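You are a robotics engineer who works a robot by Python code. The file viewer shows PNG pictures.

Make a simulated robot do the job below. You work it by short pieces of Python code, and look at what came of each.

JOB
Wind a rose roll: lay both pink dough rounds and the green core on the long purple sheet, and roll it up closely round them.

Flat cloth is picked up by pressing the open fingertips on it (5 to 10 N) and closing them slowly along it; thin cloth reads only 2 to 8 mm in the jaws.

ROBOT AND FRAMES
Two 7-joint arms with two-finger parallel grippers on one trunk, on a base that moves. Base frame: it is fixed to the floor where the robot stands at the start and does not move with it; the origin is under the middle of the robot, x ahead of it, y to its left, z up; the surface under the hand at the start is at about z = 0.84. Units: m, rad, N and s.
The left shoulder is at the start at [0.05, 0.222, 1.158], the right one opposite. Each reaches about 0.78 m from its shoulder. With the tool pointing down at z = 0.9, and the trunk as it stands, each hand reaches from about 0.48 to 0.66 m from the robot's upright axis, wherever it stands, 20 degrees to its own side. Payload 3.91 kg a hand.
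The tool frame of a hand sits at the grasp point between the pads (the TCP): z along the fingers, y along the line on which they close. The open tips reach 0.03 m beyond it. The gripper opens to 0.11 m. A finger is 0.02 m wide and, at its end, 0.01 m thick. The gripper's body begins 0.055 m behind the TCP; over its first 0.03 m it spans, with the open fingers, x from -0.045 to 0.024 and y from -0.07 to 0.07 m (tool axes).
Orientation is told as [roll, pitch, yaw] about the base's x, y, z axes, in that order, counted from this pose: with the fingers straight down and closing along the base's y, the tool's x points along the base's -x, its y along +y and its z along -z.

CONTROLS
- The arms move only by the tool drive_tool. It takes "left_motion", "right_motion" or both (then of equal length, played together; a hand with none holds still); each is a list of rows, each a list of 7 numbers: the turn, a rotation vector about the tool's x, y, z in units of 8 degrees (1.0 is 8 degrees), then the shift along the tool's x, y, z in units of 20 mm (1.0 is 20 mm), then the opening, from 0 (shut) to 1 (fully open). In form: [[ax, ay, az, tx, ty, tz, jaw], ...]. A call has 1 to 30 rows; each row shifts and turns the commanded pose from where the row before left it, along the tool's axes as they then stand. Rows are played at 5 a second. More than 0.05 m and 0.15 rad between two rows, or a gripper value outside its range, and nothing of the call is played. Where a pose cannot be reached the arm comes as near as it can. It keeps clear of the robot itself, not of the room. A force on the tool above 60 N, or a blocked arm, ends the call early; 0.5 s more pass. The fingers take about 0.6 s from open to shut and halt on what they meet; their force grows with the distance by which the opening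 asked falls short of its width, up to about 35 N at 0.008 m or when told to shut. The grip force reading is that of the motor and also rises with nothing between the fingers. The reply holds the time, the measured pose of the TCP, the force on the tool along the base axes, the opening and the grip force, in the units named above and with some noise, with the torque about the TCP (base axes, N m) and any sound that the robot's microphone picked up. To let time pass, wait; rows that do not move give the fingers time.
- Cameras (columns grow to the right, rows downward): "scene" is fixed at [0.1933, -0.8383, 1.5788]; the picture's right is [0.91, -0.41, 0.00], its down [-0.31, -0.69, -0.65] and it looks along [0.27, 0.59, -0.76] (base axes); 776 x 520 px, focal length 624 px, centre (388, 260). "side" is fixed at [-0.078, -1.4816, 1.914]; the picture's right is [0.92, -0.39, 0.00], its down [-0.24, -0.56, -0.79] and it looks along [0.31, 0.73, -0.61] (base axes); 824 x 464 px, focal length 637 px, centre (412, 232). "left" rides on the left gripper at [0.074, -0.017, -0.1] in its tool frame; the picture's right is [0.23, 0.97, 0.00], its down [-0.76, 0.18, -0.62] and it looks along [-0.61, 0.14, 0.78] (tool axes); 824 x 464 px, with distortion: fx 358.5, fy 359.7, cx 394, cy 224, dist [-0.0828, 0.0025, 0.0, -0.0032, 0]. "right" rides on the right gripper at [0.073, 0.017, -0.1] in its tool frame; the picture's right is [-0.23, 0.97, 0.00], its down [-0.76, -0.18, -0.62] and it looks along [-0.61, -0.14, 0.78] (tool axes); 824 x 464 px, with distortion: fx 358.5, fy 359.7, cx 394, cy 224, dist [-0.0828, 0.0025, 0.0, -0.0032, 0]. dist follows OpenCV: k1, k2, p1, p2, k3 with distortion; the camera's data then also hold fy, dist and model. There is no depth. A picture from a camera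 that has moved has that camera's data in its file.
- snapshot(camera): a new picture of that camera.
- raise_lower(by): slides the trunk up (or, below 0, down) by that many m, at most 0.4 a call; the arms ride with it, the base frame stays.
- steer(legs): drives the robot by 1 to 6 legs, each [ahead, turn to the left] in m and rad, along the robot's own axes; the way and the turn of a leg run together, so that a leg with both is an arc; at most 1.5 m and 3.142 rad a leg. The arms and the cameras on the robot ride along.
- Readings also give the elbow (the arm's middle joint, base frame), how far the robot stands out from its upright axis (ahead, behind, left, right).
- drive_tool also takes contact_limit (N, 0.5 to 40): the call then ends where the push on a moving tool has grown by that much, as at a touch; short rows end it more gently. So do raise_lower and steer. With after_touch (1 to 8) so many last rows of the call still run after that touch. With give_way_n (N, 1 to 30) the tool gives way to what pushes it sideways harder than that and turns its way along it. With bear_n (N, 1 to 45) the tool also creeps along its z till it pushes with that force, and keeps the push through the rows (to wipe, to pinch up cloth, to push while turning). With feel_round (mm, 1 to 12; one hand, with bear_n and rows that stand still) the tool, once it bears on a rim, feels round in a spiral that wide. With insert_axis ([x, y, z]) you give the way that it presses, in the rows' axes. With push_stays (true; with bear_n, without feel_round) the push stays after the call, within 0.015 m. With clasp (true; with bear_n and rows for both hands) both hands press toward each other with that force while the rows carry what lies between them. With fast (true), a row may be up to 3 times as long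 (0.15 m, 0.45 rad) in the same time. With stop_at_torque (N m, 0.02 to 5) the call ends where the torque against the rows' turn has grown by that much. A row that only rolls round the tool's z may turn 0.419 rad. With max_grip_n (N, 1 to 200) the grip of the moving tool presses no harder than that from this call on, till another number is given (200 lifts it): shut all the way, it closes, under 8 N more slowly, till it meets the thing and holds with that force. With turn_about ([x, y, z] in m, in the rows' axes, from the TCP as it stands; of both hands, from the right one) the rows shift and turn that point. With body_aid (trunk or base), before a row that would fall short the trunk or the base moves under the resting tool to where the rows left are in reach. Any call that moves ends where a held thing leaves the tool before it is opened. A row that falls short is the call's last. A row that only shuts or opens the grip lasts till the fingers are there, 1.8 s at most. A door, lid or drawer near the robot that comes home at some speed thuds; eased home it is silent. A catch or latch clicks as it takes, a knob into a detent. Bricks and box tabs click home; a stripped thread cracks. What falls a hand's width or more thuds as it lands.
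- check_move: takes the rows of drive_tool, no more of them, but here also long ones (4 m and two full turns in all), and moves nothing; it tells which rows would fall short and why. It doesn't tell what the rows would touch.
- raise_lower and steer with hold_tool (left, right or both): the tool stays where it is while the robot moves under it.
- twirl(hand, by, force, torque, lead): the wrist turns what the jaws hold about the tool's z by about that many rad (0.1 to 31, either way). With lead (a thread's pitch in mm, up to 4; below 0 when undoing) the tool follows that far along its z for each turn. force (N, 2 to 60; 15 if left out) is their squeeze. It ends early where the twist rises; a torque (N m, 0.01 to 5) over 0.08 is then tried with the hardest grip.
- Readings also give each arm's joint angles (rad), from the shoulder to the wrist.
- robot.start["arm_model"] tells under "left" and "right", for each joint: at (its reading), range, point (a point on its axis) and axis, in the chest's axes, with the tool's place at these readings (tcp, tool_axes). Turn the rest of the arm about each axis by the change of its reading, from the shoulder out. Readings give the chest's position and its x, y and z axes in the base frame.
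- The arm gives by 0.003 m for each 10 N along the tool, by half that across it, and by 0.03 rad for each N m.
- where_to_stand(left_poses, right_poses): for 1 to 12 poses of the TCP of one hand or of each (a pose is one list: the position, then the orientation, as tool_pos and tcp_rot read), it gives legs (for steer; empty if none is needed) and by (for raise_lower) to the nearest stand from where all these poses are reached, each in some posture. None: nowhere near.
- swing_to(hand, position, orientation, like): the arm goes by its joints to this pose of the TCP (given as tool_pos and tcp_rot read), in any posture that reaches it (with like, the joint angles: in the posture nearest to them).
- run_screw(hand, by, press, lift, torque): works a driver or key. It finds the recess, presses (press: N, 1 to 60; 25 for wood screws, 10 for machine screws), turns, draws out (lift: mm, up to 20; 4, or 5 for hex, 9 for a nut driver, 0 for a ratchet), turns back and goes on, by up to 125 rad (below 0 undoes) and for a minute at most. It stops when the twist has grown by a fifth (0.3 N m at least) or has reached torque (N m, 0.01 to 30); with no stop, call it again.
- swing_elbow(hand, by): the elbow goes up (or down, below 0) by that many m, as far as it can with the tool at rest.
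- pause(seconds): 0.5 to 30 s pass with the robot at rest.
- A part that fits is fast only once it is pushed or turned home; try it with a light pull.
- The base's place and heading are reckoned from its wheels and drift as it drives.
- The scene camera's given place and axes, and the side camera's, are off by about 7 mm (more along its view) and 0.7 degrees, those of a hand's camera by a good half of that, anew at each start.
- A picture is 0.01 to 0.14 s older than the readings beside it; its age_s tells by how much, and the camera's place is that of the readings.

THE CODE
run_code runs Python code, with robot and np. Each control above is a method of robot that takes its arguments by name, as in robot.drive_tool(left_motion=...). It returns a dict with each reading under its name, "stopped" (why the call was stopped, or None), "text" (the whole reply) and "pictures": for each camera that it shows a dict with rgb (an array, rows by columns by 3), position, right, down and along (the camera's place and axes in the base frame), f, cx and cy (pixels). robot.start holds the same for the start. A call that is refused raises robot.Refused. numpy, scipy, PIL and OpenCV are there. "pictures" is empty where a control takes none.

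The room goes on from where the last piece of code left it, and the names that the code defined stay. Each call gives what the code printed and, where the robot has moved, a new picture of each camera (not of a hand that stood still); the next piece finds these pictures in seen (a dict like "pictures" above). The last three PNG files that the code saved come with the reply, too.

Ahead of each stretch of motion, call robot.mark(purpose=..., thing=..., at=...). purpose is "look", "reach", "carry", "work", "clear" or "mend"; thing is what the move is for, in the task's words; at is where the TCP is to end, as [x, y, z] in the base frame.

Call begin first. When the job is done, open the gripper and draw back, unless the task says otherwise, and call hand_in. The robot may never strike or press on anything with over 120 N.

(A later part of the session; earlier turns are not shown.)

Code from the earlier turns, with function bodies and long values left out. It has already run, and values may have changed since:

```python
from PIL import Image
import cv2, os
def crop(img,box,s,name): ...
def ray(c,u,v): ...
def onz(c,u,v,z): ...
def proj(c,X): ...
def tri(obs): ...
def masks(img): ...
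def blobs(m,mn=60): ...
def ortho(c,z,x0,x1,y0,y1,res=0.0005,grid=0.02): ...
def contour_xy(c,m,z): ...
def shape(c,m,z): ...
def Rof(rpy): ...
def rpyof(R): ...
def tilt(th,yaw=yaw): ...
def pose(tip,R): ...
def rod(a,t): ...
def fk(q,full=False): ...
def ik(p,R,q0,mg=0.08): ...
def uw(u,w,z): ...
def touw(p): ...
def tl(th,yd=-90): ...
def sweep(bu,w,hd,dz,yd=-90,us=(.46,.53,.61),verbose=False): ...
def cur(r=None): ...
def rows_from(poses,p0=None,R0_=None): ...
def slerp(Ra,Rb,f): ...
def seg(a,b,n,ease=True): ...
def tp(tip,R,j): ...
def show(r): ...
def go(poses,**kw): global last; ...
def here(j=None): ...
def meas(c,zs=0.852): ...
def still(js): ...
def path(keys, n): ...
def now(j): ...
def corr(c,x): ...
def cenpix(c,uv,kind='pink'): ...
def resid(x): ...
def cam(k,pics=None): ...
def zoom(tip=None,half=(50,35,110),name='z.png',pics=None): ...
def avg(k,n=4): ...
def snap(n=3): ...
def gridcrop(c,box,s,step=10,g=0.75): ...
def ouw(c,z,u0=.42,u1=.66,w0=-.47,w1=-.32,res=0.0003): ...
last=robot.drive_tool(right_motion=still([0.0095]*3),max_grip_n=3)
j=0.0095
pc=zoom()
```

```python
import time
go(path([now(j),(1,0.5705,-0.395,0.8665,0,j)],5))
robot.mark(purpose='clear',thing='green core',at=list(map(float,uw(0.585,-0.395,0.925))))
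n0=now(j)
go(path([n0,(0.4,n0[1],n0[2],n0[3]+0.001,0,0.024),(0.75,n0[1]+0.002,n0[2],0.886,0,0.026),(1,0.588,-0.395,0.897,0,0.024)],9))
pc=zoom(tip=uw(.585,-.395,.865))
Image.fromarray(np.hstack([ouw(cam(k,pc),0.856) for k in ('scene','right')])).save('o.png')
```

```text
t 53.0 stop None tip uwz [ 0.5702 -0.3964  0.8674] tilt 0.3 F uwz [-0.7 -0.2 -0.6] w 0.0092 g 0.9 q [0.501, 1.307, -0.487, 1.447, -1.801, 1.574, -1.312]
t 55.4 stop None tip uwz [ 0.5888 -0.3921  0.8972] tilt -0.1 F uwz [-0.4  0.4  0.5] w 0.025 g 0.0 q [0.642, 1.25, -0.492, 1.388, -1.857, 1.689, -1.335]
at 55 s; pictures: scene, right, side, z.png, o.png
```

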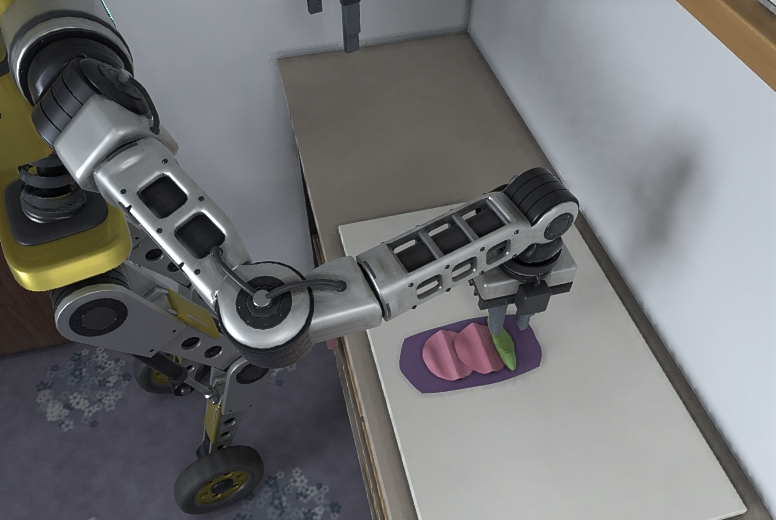

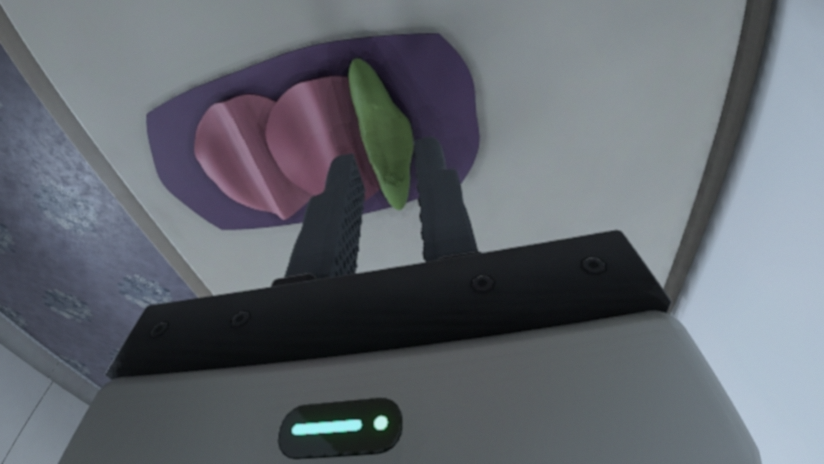

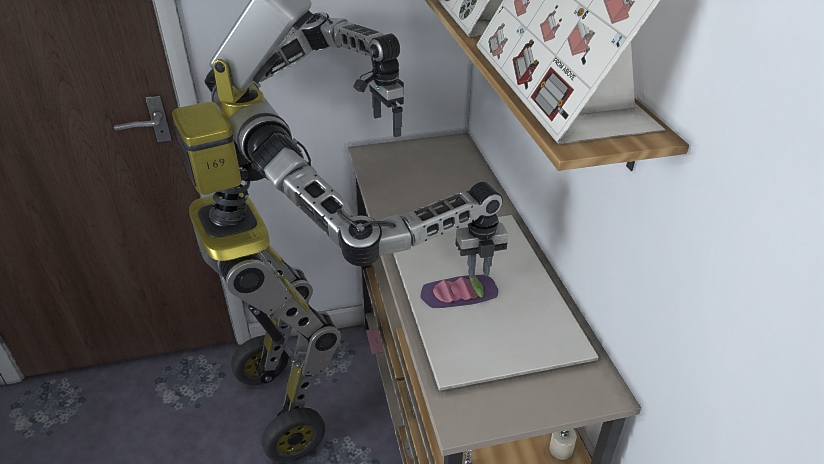

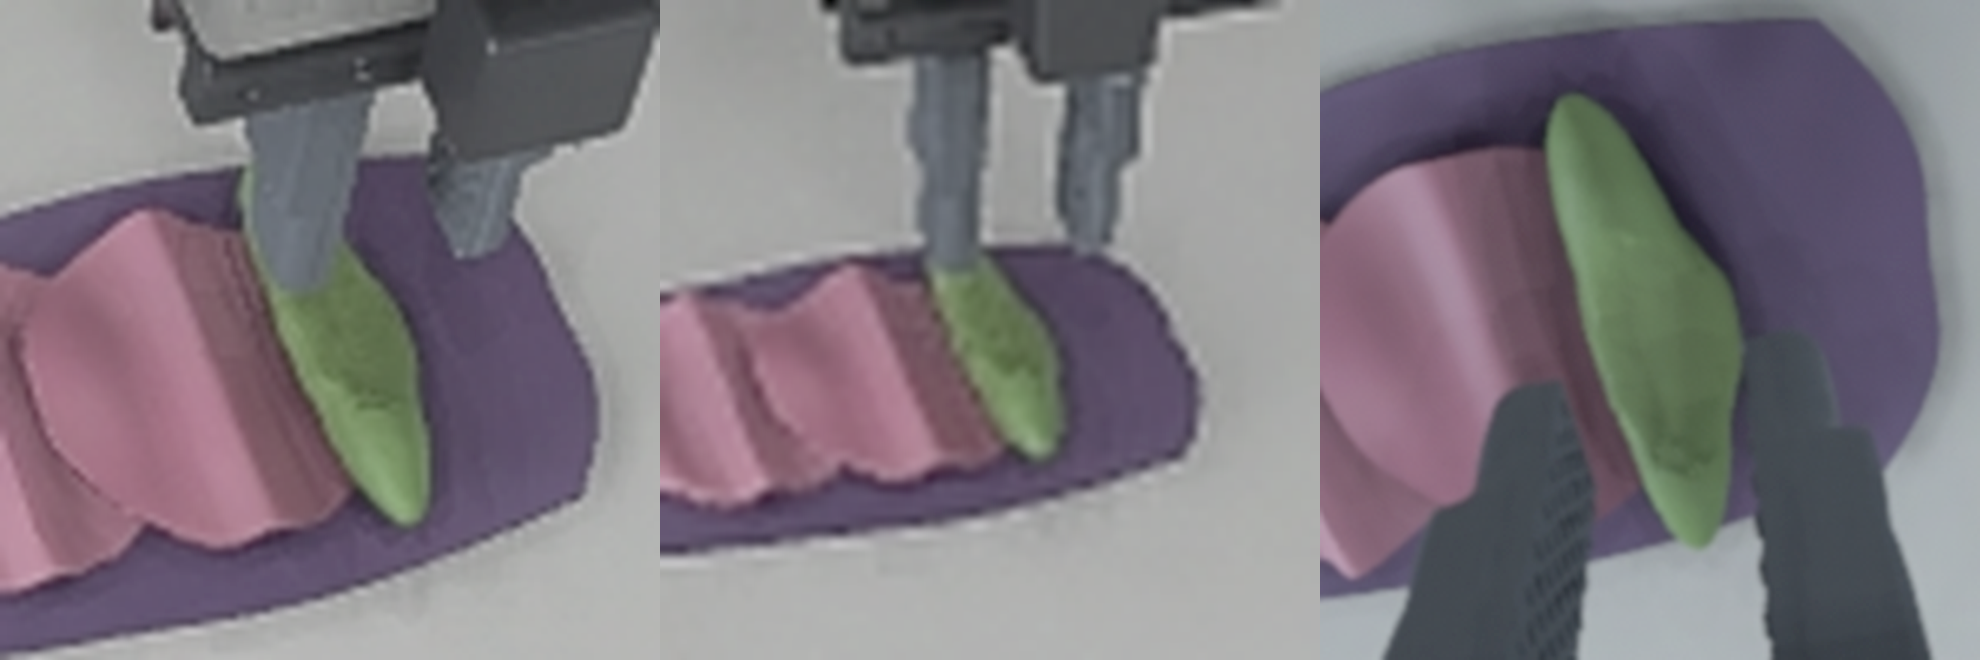

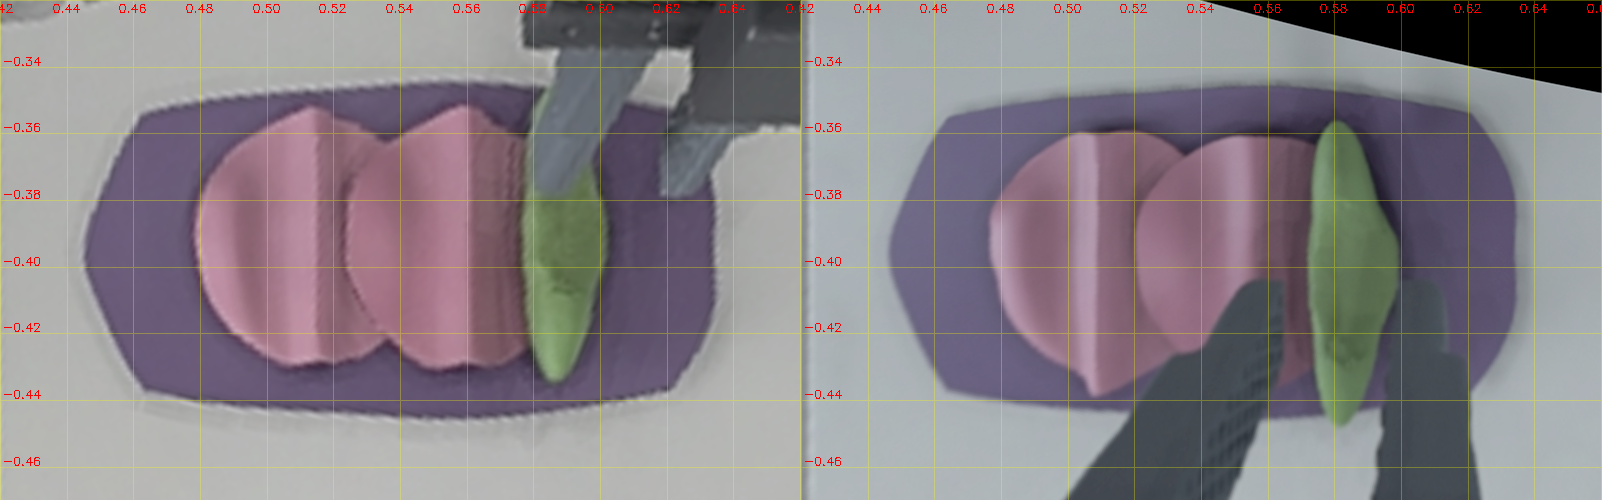

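```python
from PIL import ImageDraw
class Sim:
    def __init__(s,c=0.019,mu=0.8,muf=1.1,mub=0.6,thy=1.1,mc=0.06,h=0.008,t=0.0033):
        s.t=t;s.mu,s.muf,s.mub,s.thy=mu,muf,mub,thy
        spec=[(0.447,0.634,1.0,t/2),(0.478,0.551,0.65,1.5*t),(0.521,0.594,0.65,2.5*t)]
        X=[];seg=[];hin=[];m=[];kb=[];th0=[];L=[];s.idx=[]
        for k,(a,b,w,z) in enumerate(spec):
            n=int(round((b-a)/h))
            if k: n=2*(n//2)
            o=len(X);hh=(b-a)/n;s.idx.append(np.arange(o,o+n+1))
            for i in range(n+1):
                X.append((a+i*hh,z));m.append(w*hh*(0.6 if i in(0,n) else 1))
                if i<n: seg.append((o+i,o+i+1));L.append(hh)
                if 0<i<n:
                    hin.append((len(seg)-2,len(seg)-1));kb.append(w*9.81*c**3/hh)
                    th0.append(0 if k==0 else (-1.5 if i==n//2 else 0.35 if abs(i-n//2)==1 else 0.15 if abs(i-n//2)==2 else 0))
        s.x=np.array(X);s.v=np.zeros_like(s.x);s.m=np.array(m);s.seg=np.array(seg);s.hin=np.array(hin);s.kb=np.array(kb);s.th0=np.array(th0,float);s.L=np.array(L)
        N=len(X);M=len(seg);fr=np.array([0,.25,.5,.75]);rows=[]
        for (a,b) in seg:
            for f in fr: r=np.zeros(N);r[a]=1-f;r[b]=f;rows.append(r)
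        for ix in s.idx: r=np.zeros(N);r[ix[-1]]=1;rows.append(r)
        s.Dm=np.array(rows);s.E=np.zeros((M,N));s.E[np.arange(M),s.seg[:,0]]=-1;s.E[np.arange(M),s.seg[:,1]]=1
        ii=np.arange(N)[:,None];strip=np.concatenate([[k]*len(ix) for k,ix in enumerate(s.idx)])
        s.ok=~((strip[:,None]==strip[s.seg[:,0]][None])&(ii>=s.seg[:,0][None]-1)&(ii<=s.seg[:,1][None]+1))
        s.sp=np.zeros((N,M));s.sd=np.zeros((4,len(rows)));s.sc=np.zeros((3,24))
        s.cx=np.array([0.586,0.020]);s.ca=0.;s.cv=np.zeros(2);s.cw=0.;s.mc=mc;s.I=mc*0.008**2;s.cl,s.cr=0.004,0.0078
        s.hand=np.array([0.6,0.08,0,0.02]);s.frames=[];s.dt=2.5e-4;s.Fh=np.zeros((2,2))
    def fingers(s,H):
        th=np.radians(H[2]);ez=np.array([-np.sin(th),-np.cos(th)]);ey=np.array([np.cos(th),-np.sin(th)]);o=H[:2]
        return ez,ey,[o+sg*(H[3]/2+0.005)*ey-0.04*ez for sg in(1,-1)]
    def box(s,p,c,ez,ey):
        d=p-c;a=d@ey;b=d@ez;r=0.0008;qa=np.abs(a)-0.005+r;qb=np.abs(b)-0.04+r
        pa=np.maximum(qa,0);pb=np.maximum(qb,0);o=np.hypot(pa,pb);ins=o==0
        na=np.where(ins,qa>qb,pa/(o+1e-12))*np.sign(a);nb=np.where(ins,qa<=qb,pb/(o+1e-12))*np.sign(b)
        return o+np.minimum(np.maximum(qa,qb),0)-r,na[:,None]*ey+nb[:,None]*ez
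    def con(s,pen,n,vr,st,mu,k):
        tx=np.stack([-n[:,1],n[:,0]],1);vn=(vr*n).sum(1);vt=(vr*tx).sum(1)
        fn=np.maximum(k*pen-k*4e-4*vn,0)*(pen>0);lim=mu*fn/k
        st[:]=np.clip(st+vt*s.dt,-lim,lim)
        return fn[:,None]*n-np.clip(k*st+k*3e-4*vt,-mu*fn,mu*fn)[:,None]*tx
    def step(s,H,Hn):
        dt=s.dt;x,v=s.x,s.v;e=s.E@x;l=np.hypot(e[:,0],e[:,1]);u=e/l[:,None];ev=s.E@v;nn=np.stack([-u[:,1],u[:,0]],1)
        fs=-(12000*(l-s.L)+2*(ev*u).sum(1))[:,None]*u
        a,b=s.hin.T;th=np.arctan2(u[a,0]*u[b,1]-u[a,1]*u[b,0],(u[a]*u[b]).sum(1))
        if hasattr(s,'thp'): th=s.thp+(th-s.thp+np.pi)%(2*np.pi)-np.pi
        s.thp=th
        if s.thy: s.th0=np.clip(s.th0,th-s.thy,th+s.thy) if s.plastic else s.th0
        om=(ev*nn).sum(1)/l;Mo=s.kb*(th-s.th0+0.01*(om[b]-om[a]));tq=np.zeros(len(l));tq[a]+=Mo;tq[b]-=Mo
        F=s.E.T@(fs+(tq/l)[:,None]*nn);F[:,1]-=9.81*s.m;F-=4*s.m[:,None]*v
        A=x[s.seg[:,0]];d=x[:,None]-A[None];f=np.clip((d*u[None]).sum(2)/l,0,1);r=d-f[...,None]*e[None];ds=np.hypot(r[...,0],r[...,1]);act=(ds<s.t)&s.ok
        s.sp[~act]=0;i,j=np.nonzero(act)
        if len(i):
            ff=f[i,j][:,None];a0,a1=s.seg[j].T;st=s.sp[i,j]
            fc=s.con(s.t-ds[i,j],r[i,j]/ds[i,j][:,None],v[i]-(1-ff)*v[a0]-ff*v[a1],st,s.mu,2500);s.sp[i,j]=st
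            np.add.at(F,i,fc);np.add.at(F,a0,-(1-ff)*fc);np.add.at(F,a1,-ff*fc)
        p=s.Dm@x;pv=s.Dm@v;up=np.tile([0.,1],(len(p),1));G=s.con(s.t/2-p[:,1],up,pv,s.sd[0],s.mub,1500)
        ax=np.array([np.cos(s.ca),np.sin(s.ca)]);d=p-s.cx;r=d-np.clip(d@ax,-s.cl,s.cl)[:,None]*ax;ds=np.hypot(r[:,0],r[:,1]);dp=np.stack([-d[:,1],d[:,0]],1)
        fc=s.con(s.cr+s.t/2-ds,r/ds[:,None],pv-s.cv-s.cw*dp,s.sd[1],s.mu,500);G+=fc;Fc=-fc.sum(0)+[0,-9.81*s.mc];Tc=-(fc*dp).sum()
        an=np.arange(24)*np.pi/12;cs=np.cos(an);cd=(s.cl*np.sign(cs.round(6))+s.cr*cs)[:,None]*ax+(s.cr*np.sin(an))[:,None]*np.array([-ax[1],ax[0]]);cp=np.stack([-cd[:,1],cd[:,0]],1);cq=s.cx+cd;cvv=s.cv+s.cw*cp
        fc=s.con(-cq[:,1],up[:24],cvv,s.sc[2],s.mub,500);Fc+=fc.sum(0);Tc+=(fc*cp).sum()
        ez,ey,cs_=s.fingers(H);_,_,cn=s.fingers(Hn);w=-np.radians(Hn[2]-H[2])/dt
        for k in(0,1):
            vc=(cn[k]-cs_[k])/dt;pp=np.vstack([p,cq]);sd,n=s.box(pp,cs_[k],ez,ey);d=pp-cs_[k];vf=vc+w*np.stack([-d[:,1],d[:,0]],1);P_=len(p)
            fc=s.con(s.t/2-sd[:P_],n[:P_],pv-vf[:P_],s.sd[2+k],s.muf,2000);G+=fc;s.Fh[k]=fc.sum(0)
            fc=s.con(-sd[P_:],n[P_:],cvv-vf[P_:],s.sc[k],s.muf,500);Fc+=fc.sum(0);Tc+=(fc*cp).sum()
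        F+=s.Dm.T@G;s.v=v+dt*F/s.m[:,None];s.x=x+dt*s.v
        s.cv+=dt*(Fc/s.mc-4*s.cv);s.cw+=dt*(Tc/s.I-8*s.cw);s.cx=s.cx+dt*s.cv;s.ca+=dt*s.cw
    plastic=True
    def to(s,x=None,z=None,th=None,j=None,T=0.4,lab='',fn=None,nf=1):
        H0=s.hand.copy();H1=np.array([a if a is not None else b for a,b in zip((x,z,th,j),H0)],float);n=int(T/s.dt);H=H0
        for i in range(1,n+1):
            f=0.5-0.5*np.cos(np.pi*i/n);Hn=np.array(fn(f)) if fn else H0+(H1-H0)*f;s.step(H,Hn);H=Hn
            if nf and i%(n//nf)==0: s.frames.append((s.x.copy(),s.cx.copy(),s.ca,H.copy(),f'{lab} w{s.wind():.0f} F{np.hypot(*s.Fh.T).round(1)}'))
        s.hand=H
    def wind(s):
        d=s.x[s.idx[0]]-s.cx;a=np.unwrap(np.arctan2(d[:,1],d[:,0]));return np.degrees(a.max()-max(a[0],-np.pi/2) if a[0]<0 else a.max()-a[0])
    def draw(s,name='sim.png',cols=5,fr=None,span=0.11):
        fr=fr or s.frames;Wd=390;k=Wd/span;Hd=int(0.065*k);im=Image.new('RGB',(Wd*cols,Hd*(-(-len(fr)//cols))),'white')
        for n,(x,cx,ca,H,lab) in enumerate(fr):
            t=Image.new('RGB',(Wd,Hd),'white');d=ImageDraw.Draw(t);x0=round(cx[0],2)-span/2;Q=lambda p:((p[0]-x0)*k,Hd-14-p[1]*k)
            d.line([Q((0,0)),Q((1,0))],fill='black')
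            for g in np.arange(.4,.7,.02): d.text((Q((g,0))[0]-10,Hd-12),f'{g:.2f}',fill='black')
            ez,ey,cs=s.fingers(H)
            for c in cs: d.polygon([Q(c+a*0.005*ey+b*0.04*ez) for a,b in((1,1),(1,-1),(-1,-1),(-1,1))],fill='gray')
            ax=np.array([np.cos(ca),np.sin(ca)]);an=np.arange(24)*np.pi/12
            d.polygon([Q(cx+(s.cl*np.sign(np.cos(a))+s.cr*np.cos(a))*ax+s.cr*np.sin(a)*np.array([-ax[1],ax[0]])) for a in an],fill='green')
            for ix,col in zip(s.idx,('purple','pink','hotpink')): d.line([Q(p) for p in x[ix]],fill=col,width=int(s.t*k*0.8),joint='curve')
            d.text((3,3),f'{n} {lab}',fill='red');d.rectangle([0,0,Wd-1,Hd-1],outline='black');im.paste(t,(Wd*(n%cols),Hd*(n//cols)))
        im.save(name)
import copy
t0=time.time()
def base(**kw):
    s=Sim(**kw);s.plastic=False;s.to(T=0.6,lab='settle');s.plastic=True;return s
s0=base();s=copy.deepcopy(s0)
def pinch(s,xb=0.616,j=0.02,th=7):
    s.to(xb+j/2,0.03,th,j,T=0.2,nf=0);s.to(z=0.0026-j/2*np.sin(np.radians(th)),T=0.3,lab='touch')
    s.to(xb+0.003,0.0026,0,0.0055,T=0.6,lab='pinch',nf=2)
pinch(s)
s.to(0.612,0.02,T=0.3,lab='lift');s.to(0.59,0.034,-10,T=0.3);s.to(0.565,0.030,-10,T=0.3);s.to(0.545,0.022,-5,T=0.3)
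s.draw();print(time.time()-t0)
```

```text
26.476617574691772
at 55 s; pictures: sim.png
```

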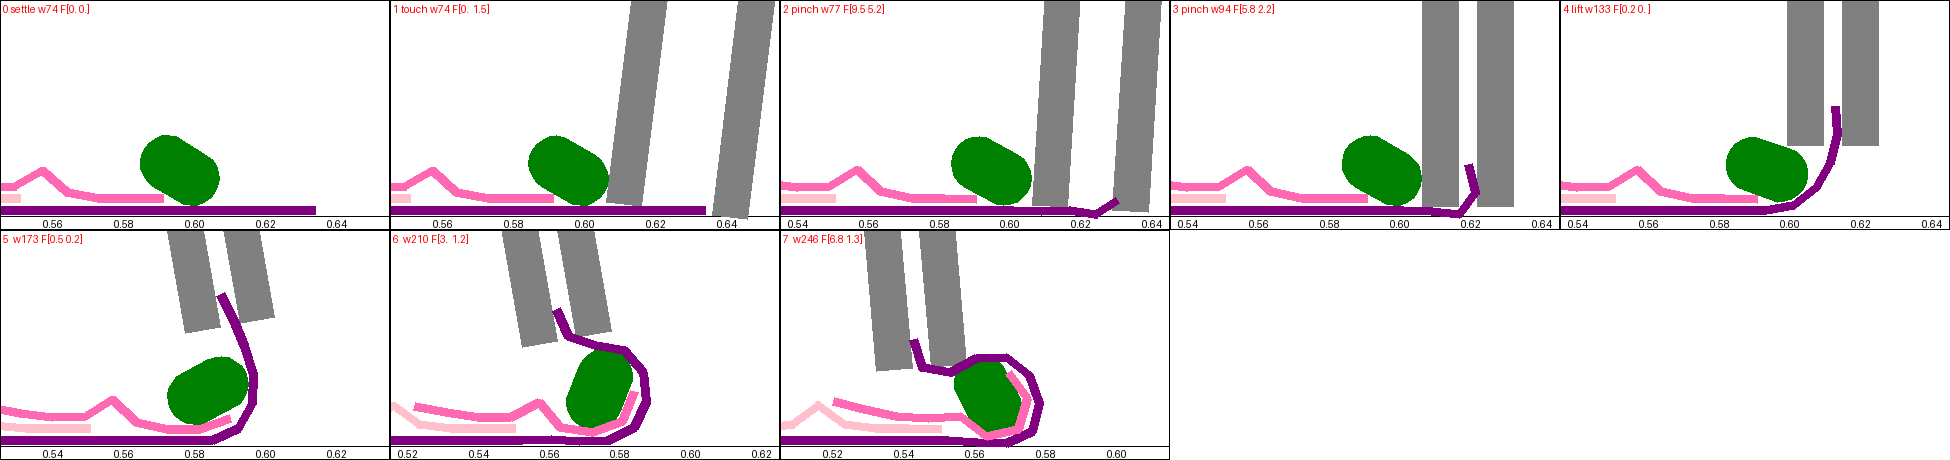

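```python
for k in ('right','scene'):
    c=cam(k,pc);m=masks(c['rgb'])['purple'];b=max(blobs(m),key=lambda t:t[1][4])[0]
    xy=contour_xy(c,b,0.855);q=np.array([touw([*p,0])[:2] for p in xy]);sel=(np.abs(q[:,1]+0.395)<0.011)&(q[:,0]>0.625)
    print(k,q[sel,0].mean(),q[sel,0].max())
robot.mark(purpose='reach',thing='far end of the purple sheet',at=list(map(float,uw(0.630,-0.395,0.884))))
j=0.023
ps=path([now(0.025),(0.55,0.622,-0.395,0.885,4,j),(1,0.6275,-0.395,0.862,5,j)],7)
print(robot.check_move(right_motion=rows_from(ps))['text'])
go(ps)
pc=zoom(half=(35,25,80))
Image.fromarray(ouw(cam('right',pc),0.855,u0=.56,u1=.68,w0=-.45,w1=-.34,res=0.00015)).save('o.png')
```

```text
right 0.6335879471330388 0.6339756771733952
scene 0.6332176791801648 0.6338851214995626
every row is in reach
t 57.3 stop None tip uwz [ 0.626  -0.398   0.8619] tilt 5.2 F uwz [-0.6 -1.5  0. ] w 0.0227 g 0.0 q [0.887, 1.012, -0.616, 0.983, -2.04, 1.742, -1.525]
at 57 s; pictures: scene, right, side, z.png, o.png
```

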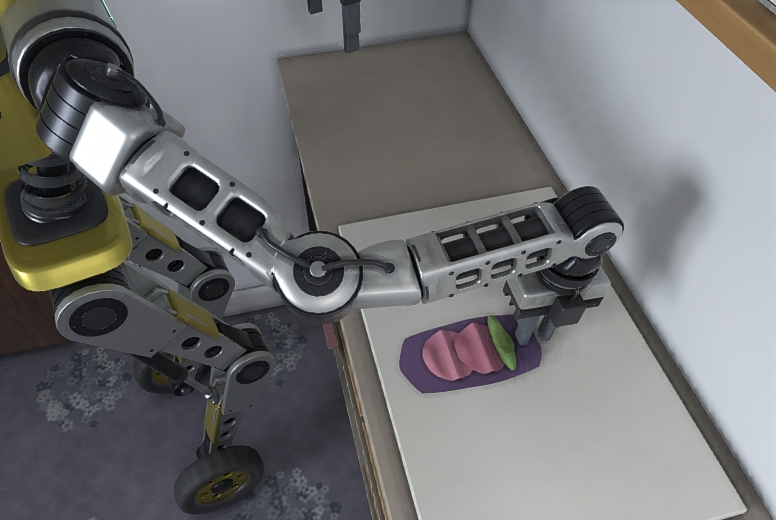

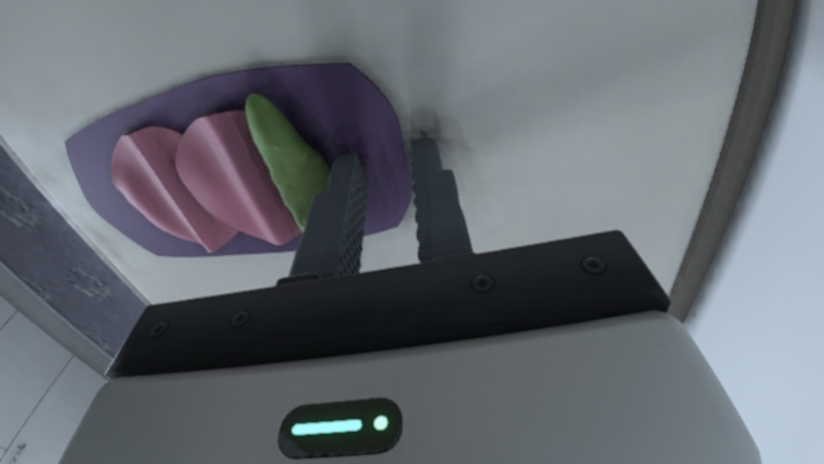

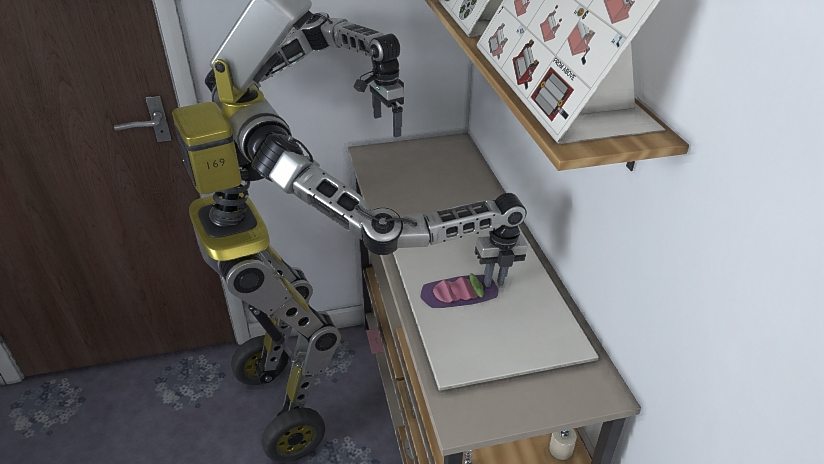

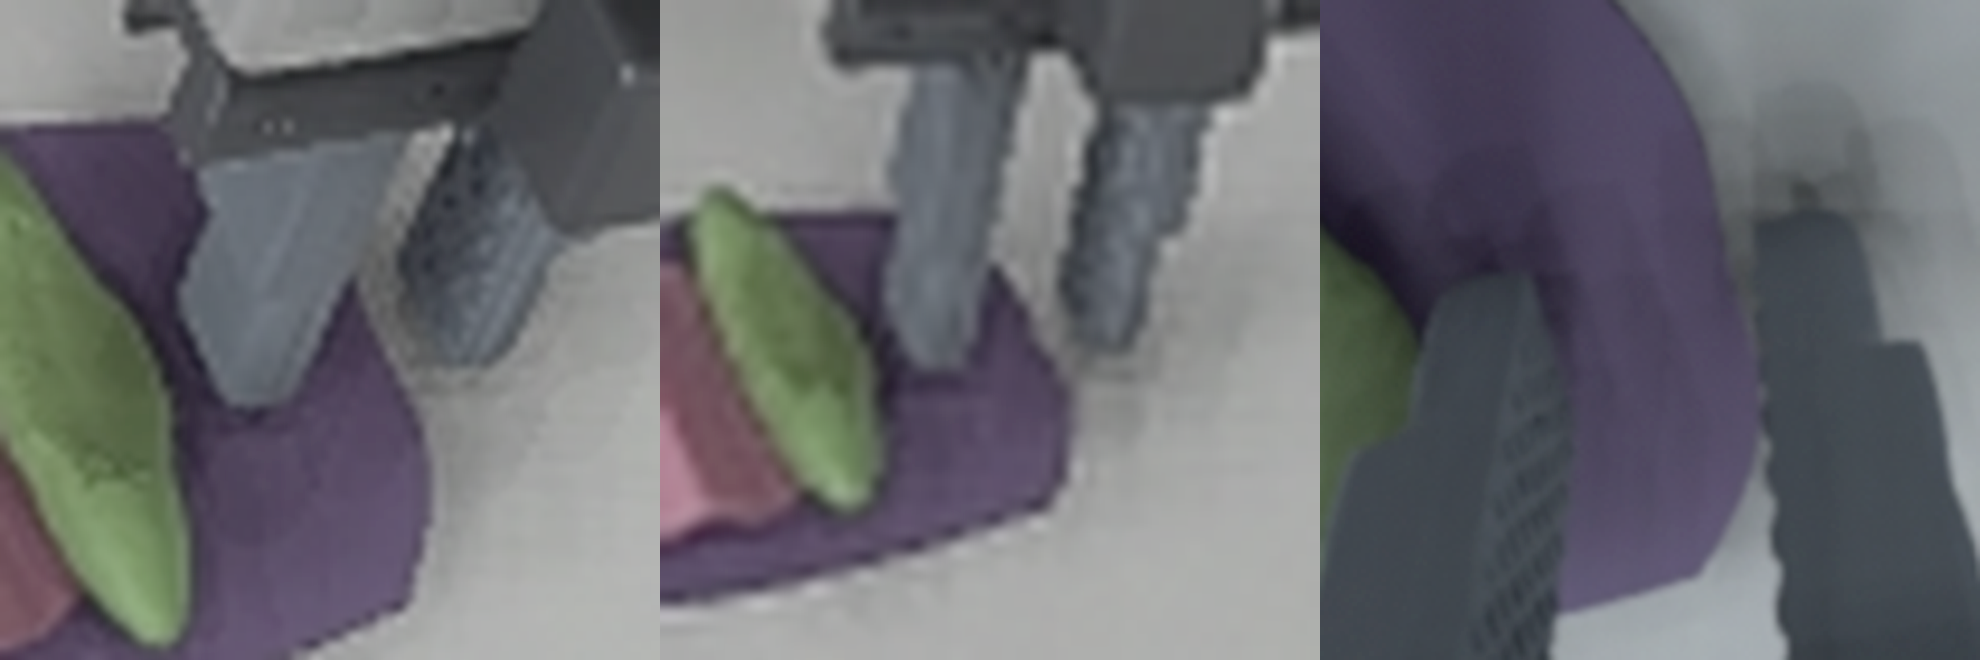

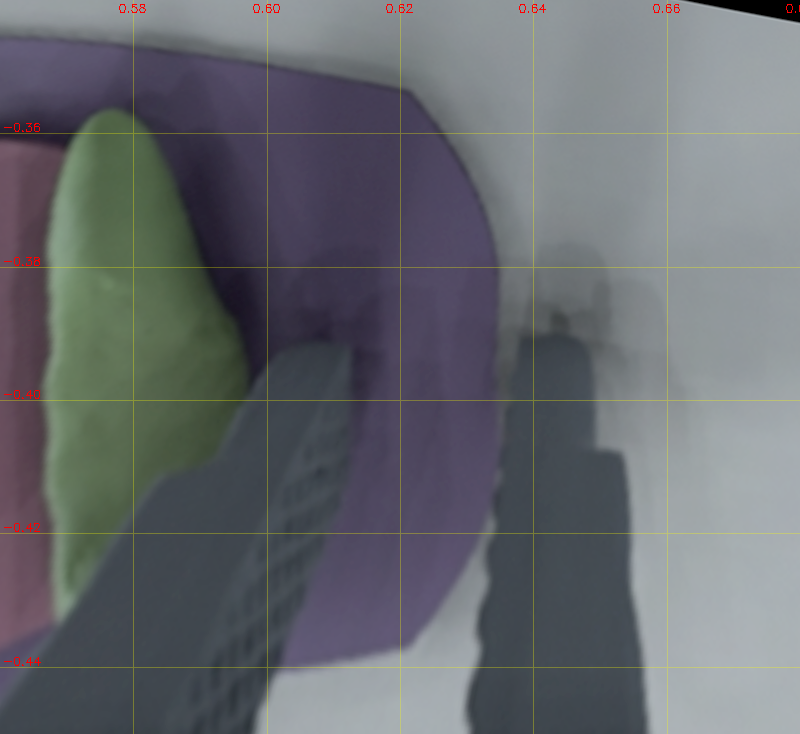

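```python
r=robot.snapshot(camera='right');print([k for k in r.keys()])
def refresh(n=4):
    global last
    rs=[robot.snapshot(camera='right') for _ in range(n)]
    if 'right_tool_pos' in rs[0]:
        last=dict(last);last['right_tool_pos']=np.mean([r['right_tool_pos'] for r in rs],0);last['right_tcp_rot']=np.mean([r['right_tcp_rot'] for r in rs],0)
    else:
        cs=[r['pictures']['right'] for r in rs]
        print('cam pos',[np.round(c['position'],4) for c in cs])
refresh();print(now(0))
go(path([now(j),(1,0.6275,-0.3955,0.8565,5,j)],3))
robot.mark(purpose='work',thing='far end of the purple sheet',at=list(map(float,uw(0.620,-0.395,0.885))))
rows=still([j]*3);js=np.linspace(j,0.003,9)
for a,b in zip(js[:-1],js[1:]):
    d=(a-b)/2;rows.append([0,0,0,0,float(-d*np.cos(np.radians(5))/0.02),float(d*np.sin(np.radians(5))/0.02),float(b/0.11)])
rows+=still([0,0])
last=robot.drive_tool(right_motion=rows,bear_n=5,max_grip_n=12);show(last)
pc=zoom(half=(35,25,80))
```

```text
['stopped', 'text', 'taken', 'pictures']
cam pos [array([ 0.5912, -0.4306,  0.9903]), array([ 0.5912, -0.4306,  0.9903]), array([ 0.5912, -0.4306,  0.9903]), array([ 0.5912, -0.4306,  0.9903])]
(0, np.float64(0.6260304503843168), np.float64(-0.39798700876431137), np.float64(0.861924189056678), np.float64(5.2137001886441094), 0)
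t 58.4 stop None tip uwz [ 0.6282 -0.3934  0.8554] tilt 4.6 F uwz [-0.6  0.4 -0.5] w 0.0227 g 0.1 q [0.873, 1.009, -0.62, 0.991, -2.042, 1.721, -1.522]
t 61.4 stop None tip uwz [ 0.6191 -0.3954  0.8569] tilt 4.7 F uwz [1.4 0.  5.3] w 0.0027 g 13.0 q [0.831, 1.04, -0.607, 1.051, -2.012, 1.721, -1.492]
at 61 s; pictures: scene, right, side, z.png
```

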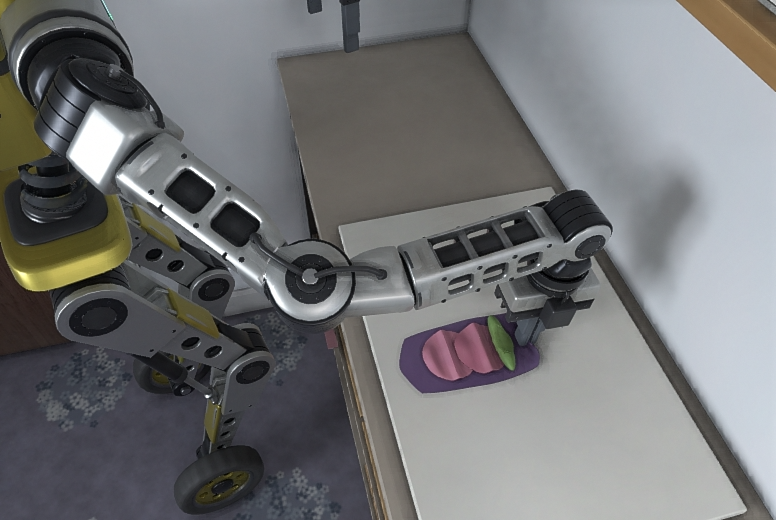

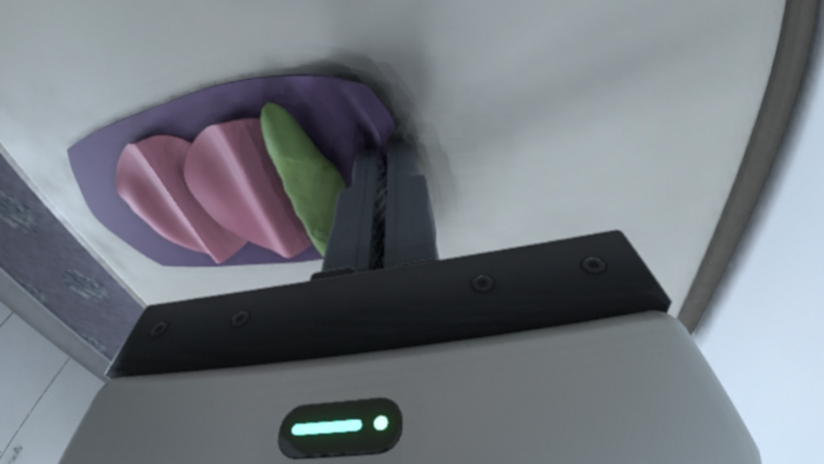

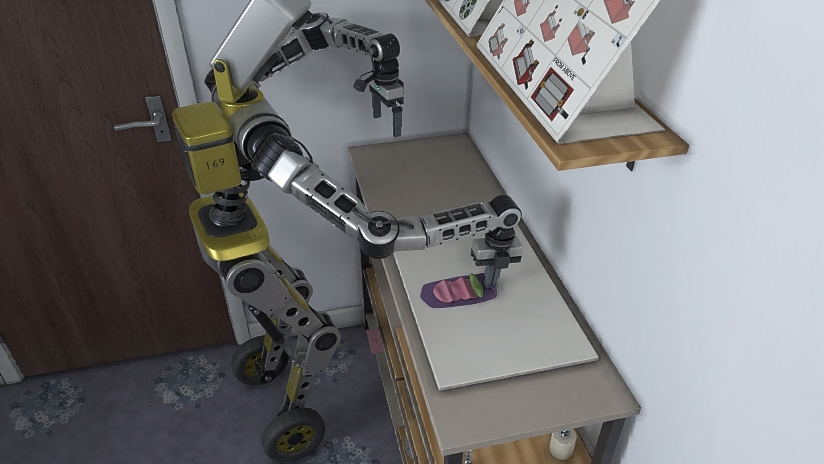

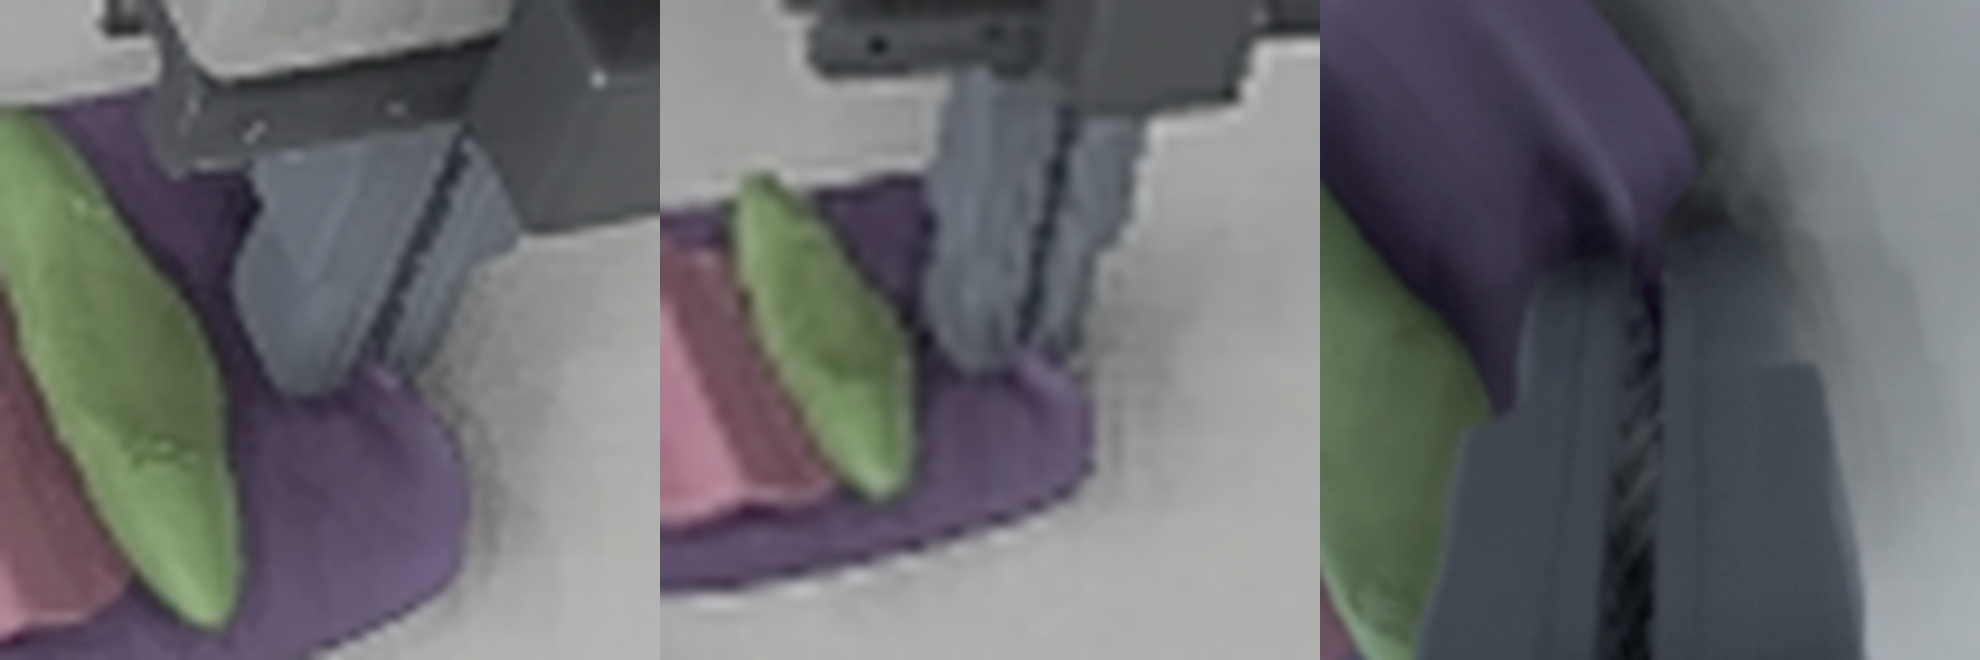

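```python
robot.mark(purpose='work',thing='purple sheet',at=list(map(float,uw(0.555,-0.395,0.91))))
n0=now(0);n0=(0,n0[1]-0.0005,n0[2],n0[3]-0.0015,n0[4],0)
def go_from(n0,keys,n,**kw):
    # rows counted from the commanded pose n0
    global last
    p0,R0_,_=tp(uw(*n0[1:4]),tl(n0[4]),0)
    last=robot.drive_tool(right_motion=rows_from(path([n0]+keys,n),p0,R0_),**kw);show(last)
    global cmd
    cmd=(0,*keys[-1][1:])
go_from(n0,[(0.45,0.615,-0.395,0.876,0,0),(1,0.597,-0.395,0.891,-12,0)],8)
pc=zoom(tip=uw(.59,-.395,.875),half=(40,28,100))
print(os.cpu_count())
```

```text
t 63.6 stop None tip uwz [ 0.5958 -0.3948  0.8883] tilt -11.7 F uwz [-0.2 -0.8  0.3] w 0.0024 g 12.3 q [0.417, 1.414, -0.452, 1.553, -1.777, 1.342, -1.253]
2
at 64 s; pictures: scene, right, side, z.png
```

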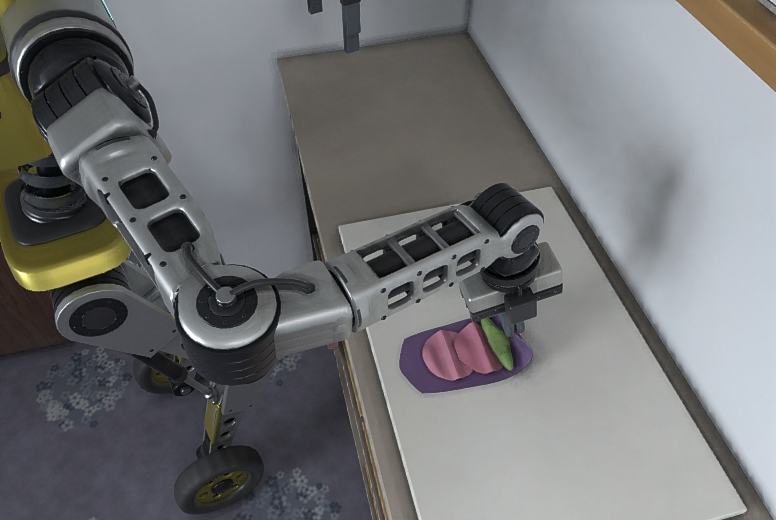

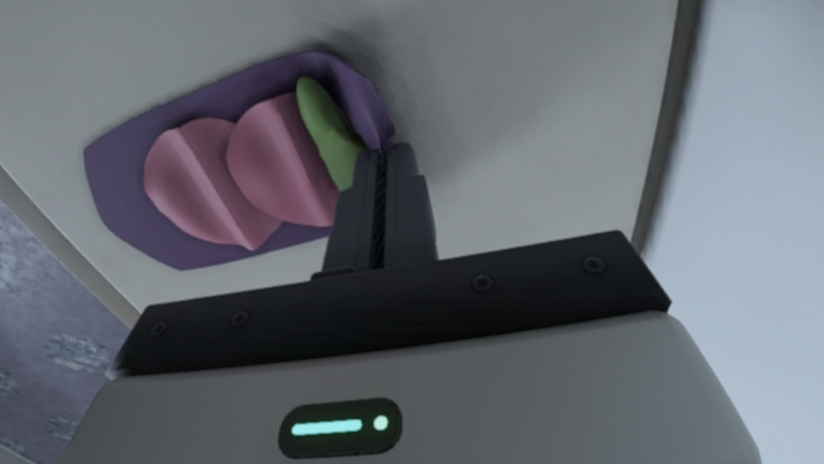

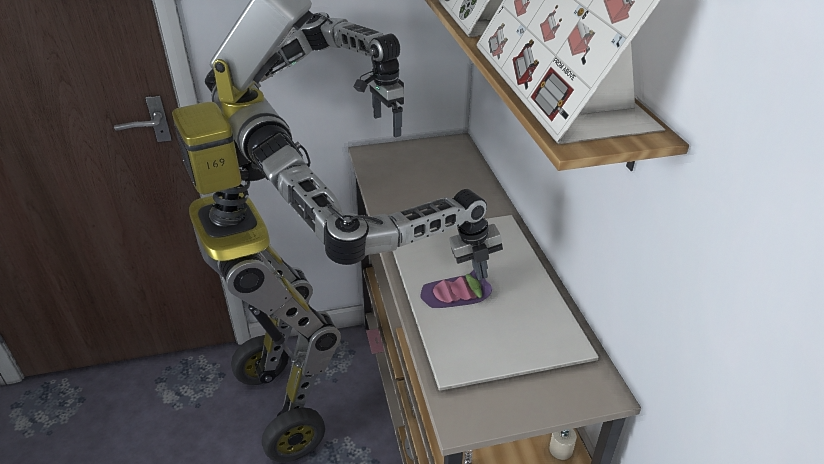

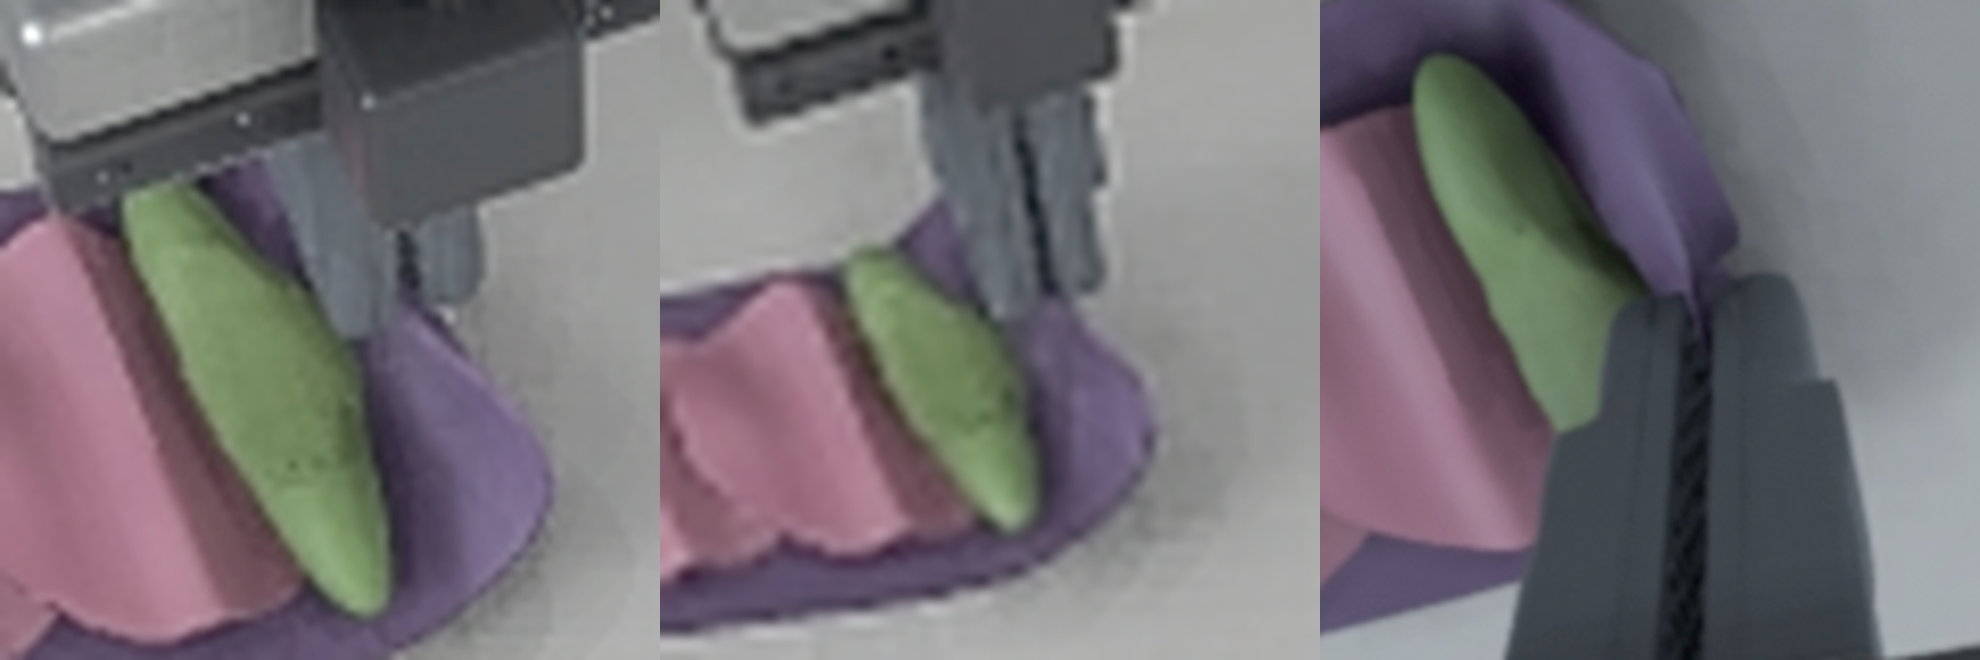

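```python
def start(**kw):
    s=Sim(**kw);s.x[s.idx[2],0]+=0.001;s.cx=np.array([0.584,0.0165]);s.x[s.idx[2][5:],1]=np.linspace(0.008,0.005,len(s.idx[2][5:]))
    n=len(s.idx[0]);s.th0[n-3]=-0.8;s.plastic=False;s.to(T=0.4,nf=0);s.plastic=True
    s.to(0.6275,0.03,5,0.023,T=0.05,nf=0);s.to(z=0.0018,T=0.2,nf=0);s.to(0.619,0.003,5,0.0052,T=0.4,lab='pinch')
    s.to(0.615,0.023,0,T=0.25,nf=0);s.to(0.596,0.0355,-12,T=0.25,lab='now');return s
t0=time.time()
sA=start();s=copy.deepcopy(sA)
s.to(0.572,0.039,-20,T=0.3);s.to(0.548,0.035,-20,T=0.3);s.to(0.532,0.028,-10,T=0.3);s.to(0.527,0.022,0,T=0.3,lab='down')
sB=copy.deepcopy(s)
s.to(0.517,j=0.025,T=0.3,lab='open');s.to(0.527,j=0.005,T=0.3,lab='close');s.to(0.535,0.032,T=0.3);s.to(0.545,0.034,T=0.3)
s.draw();print(time.time()-t0)
```

```text
28.485703229904175
at 64 s; pictures: sim.png
```

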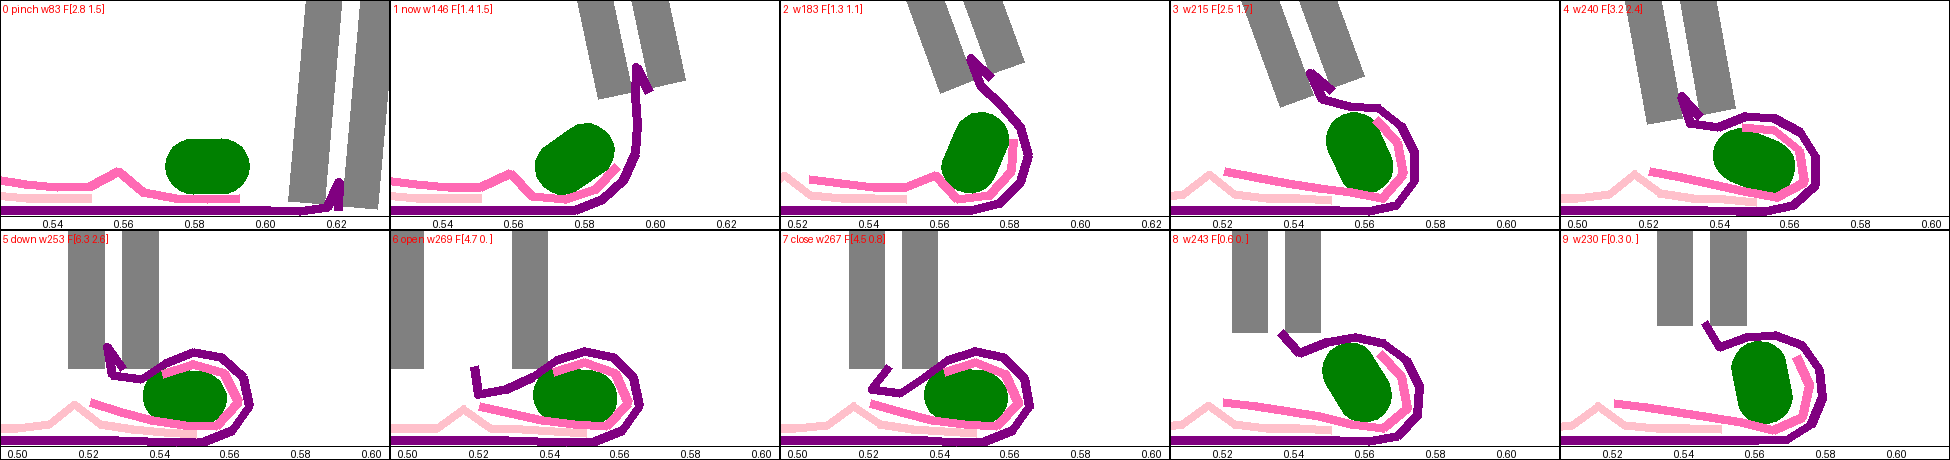

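```python
go_from((0,0.597,-0.395,0.891,-12,0),[(0.35,0.574,-0.395,0.894,-20,0),(0.7,0.552,-0.395,0.891,-22,0),(1,0.536,-0.395,0.885,-18,0)],11)
pc=zoom(tip=uw(.55,-.395,.872),half=(45,30,120))
```

```text
t 66.3 stop None tip uwz [ 0.5345 -0.3943  0.8821] tilt -17.8 F uwz [ 0.  -0.7  1. ] w 0.0024 g 12.2 q [0.199, 1.888, -0.707, 1.89, -1.573, 0.733, -1.073]
at 66 s; pictures: scene, right, side, z.png
```

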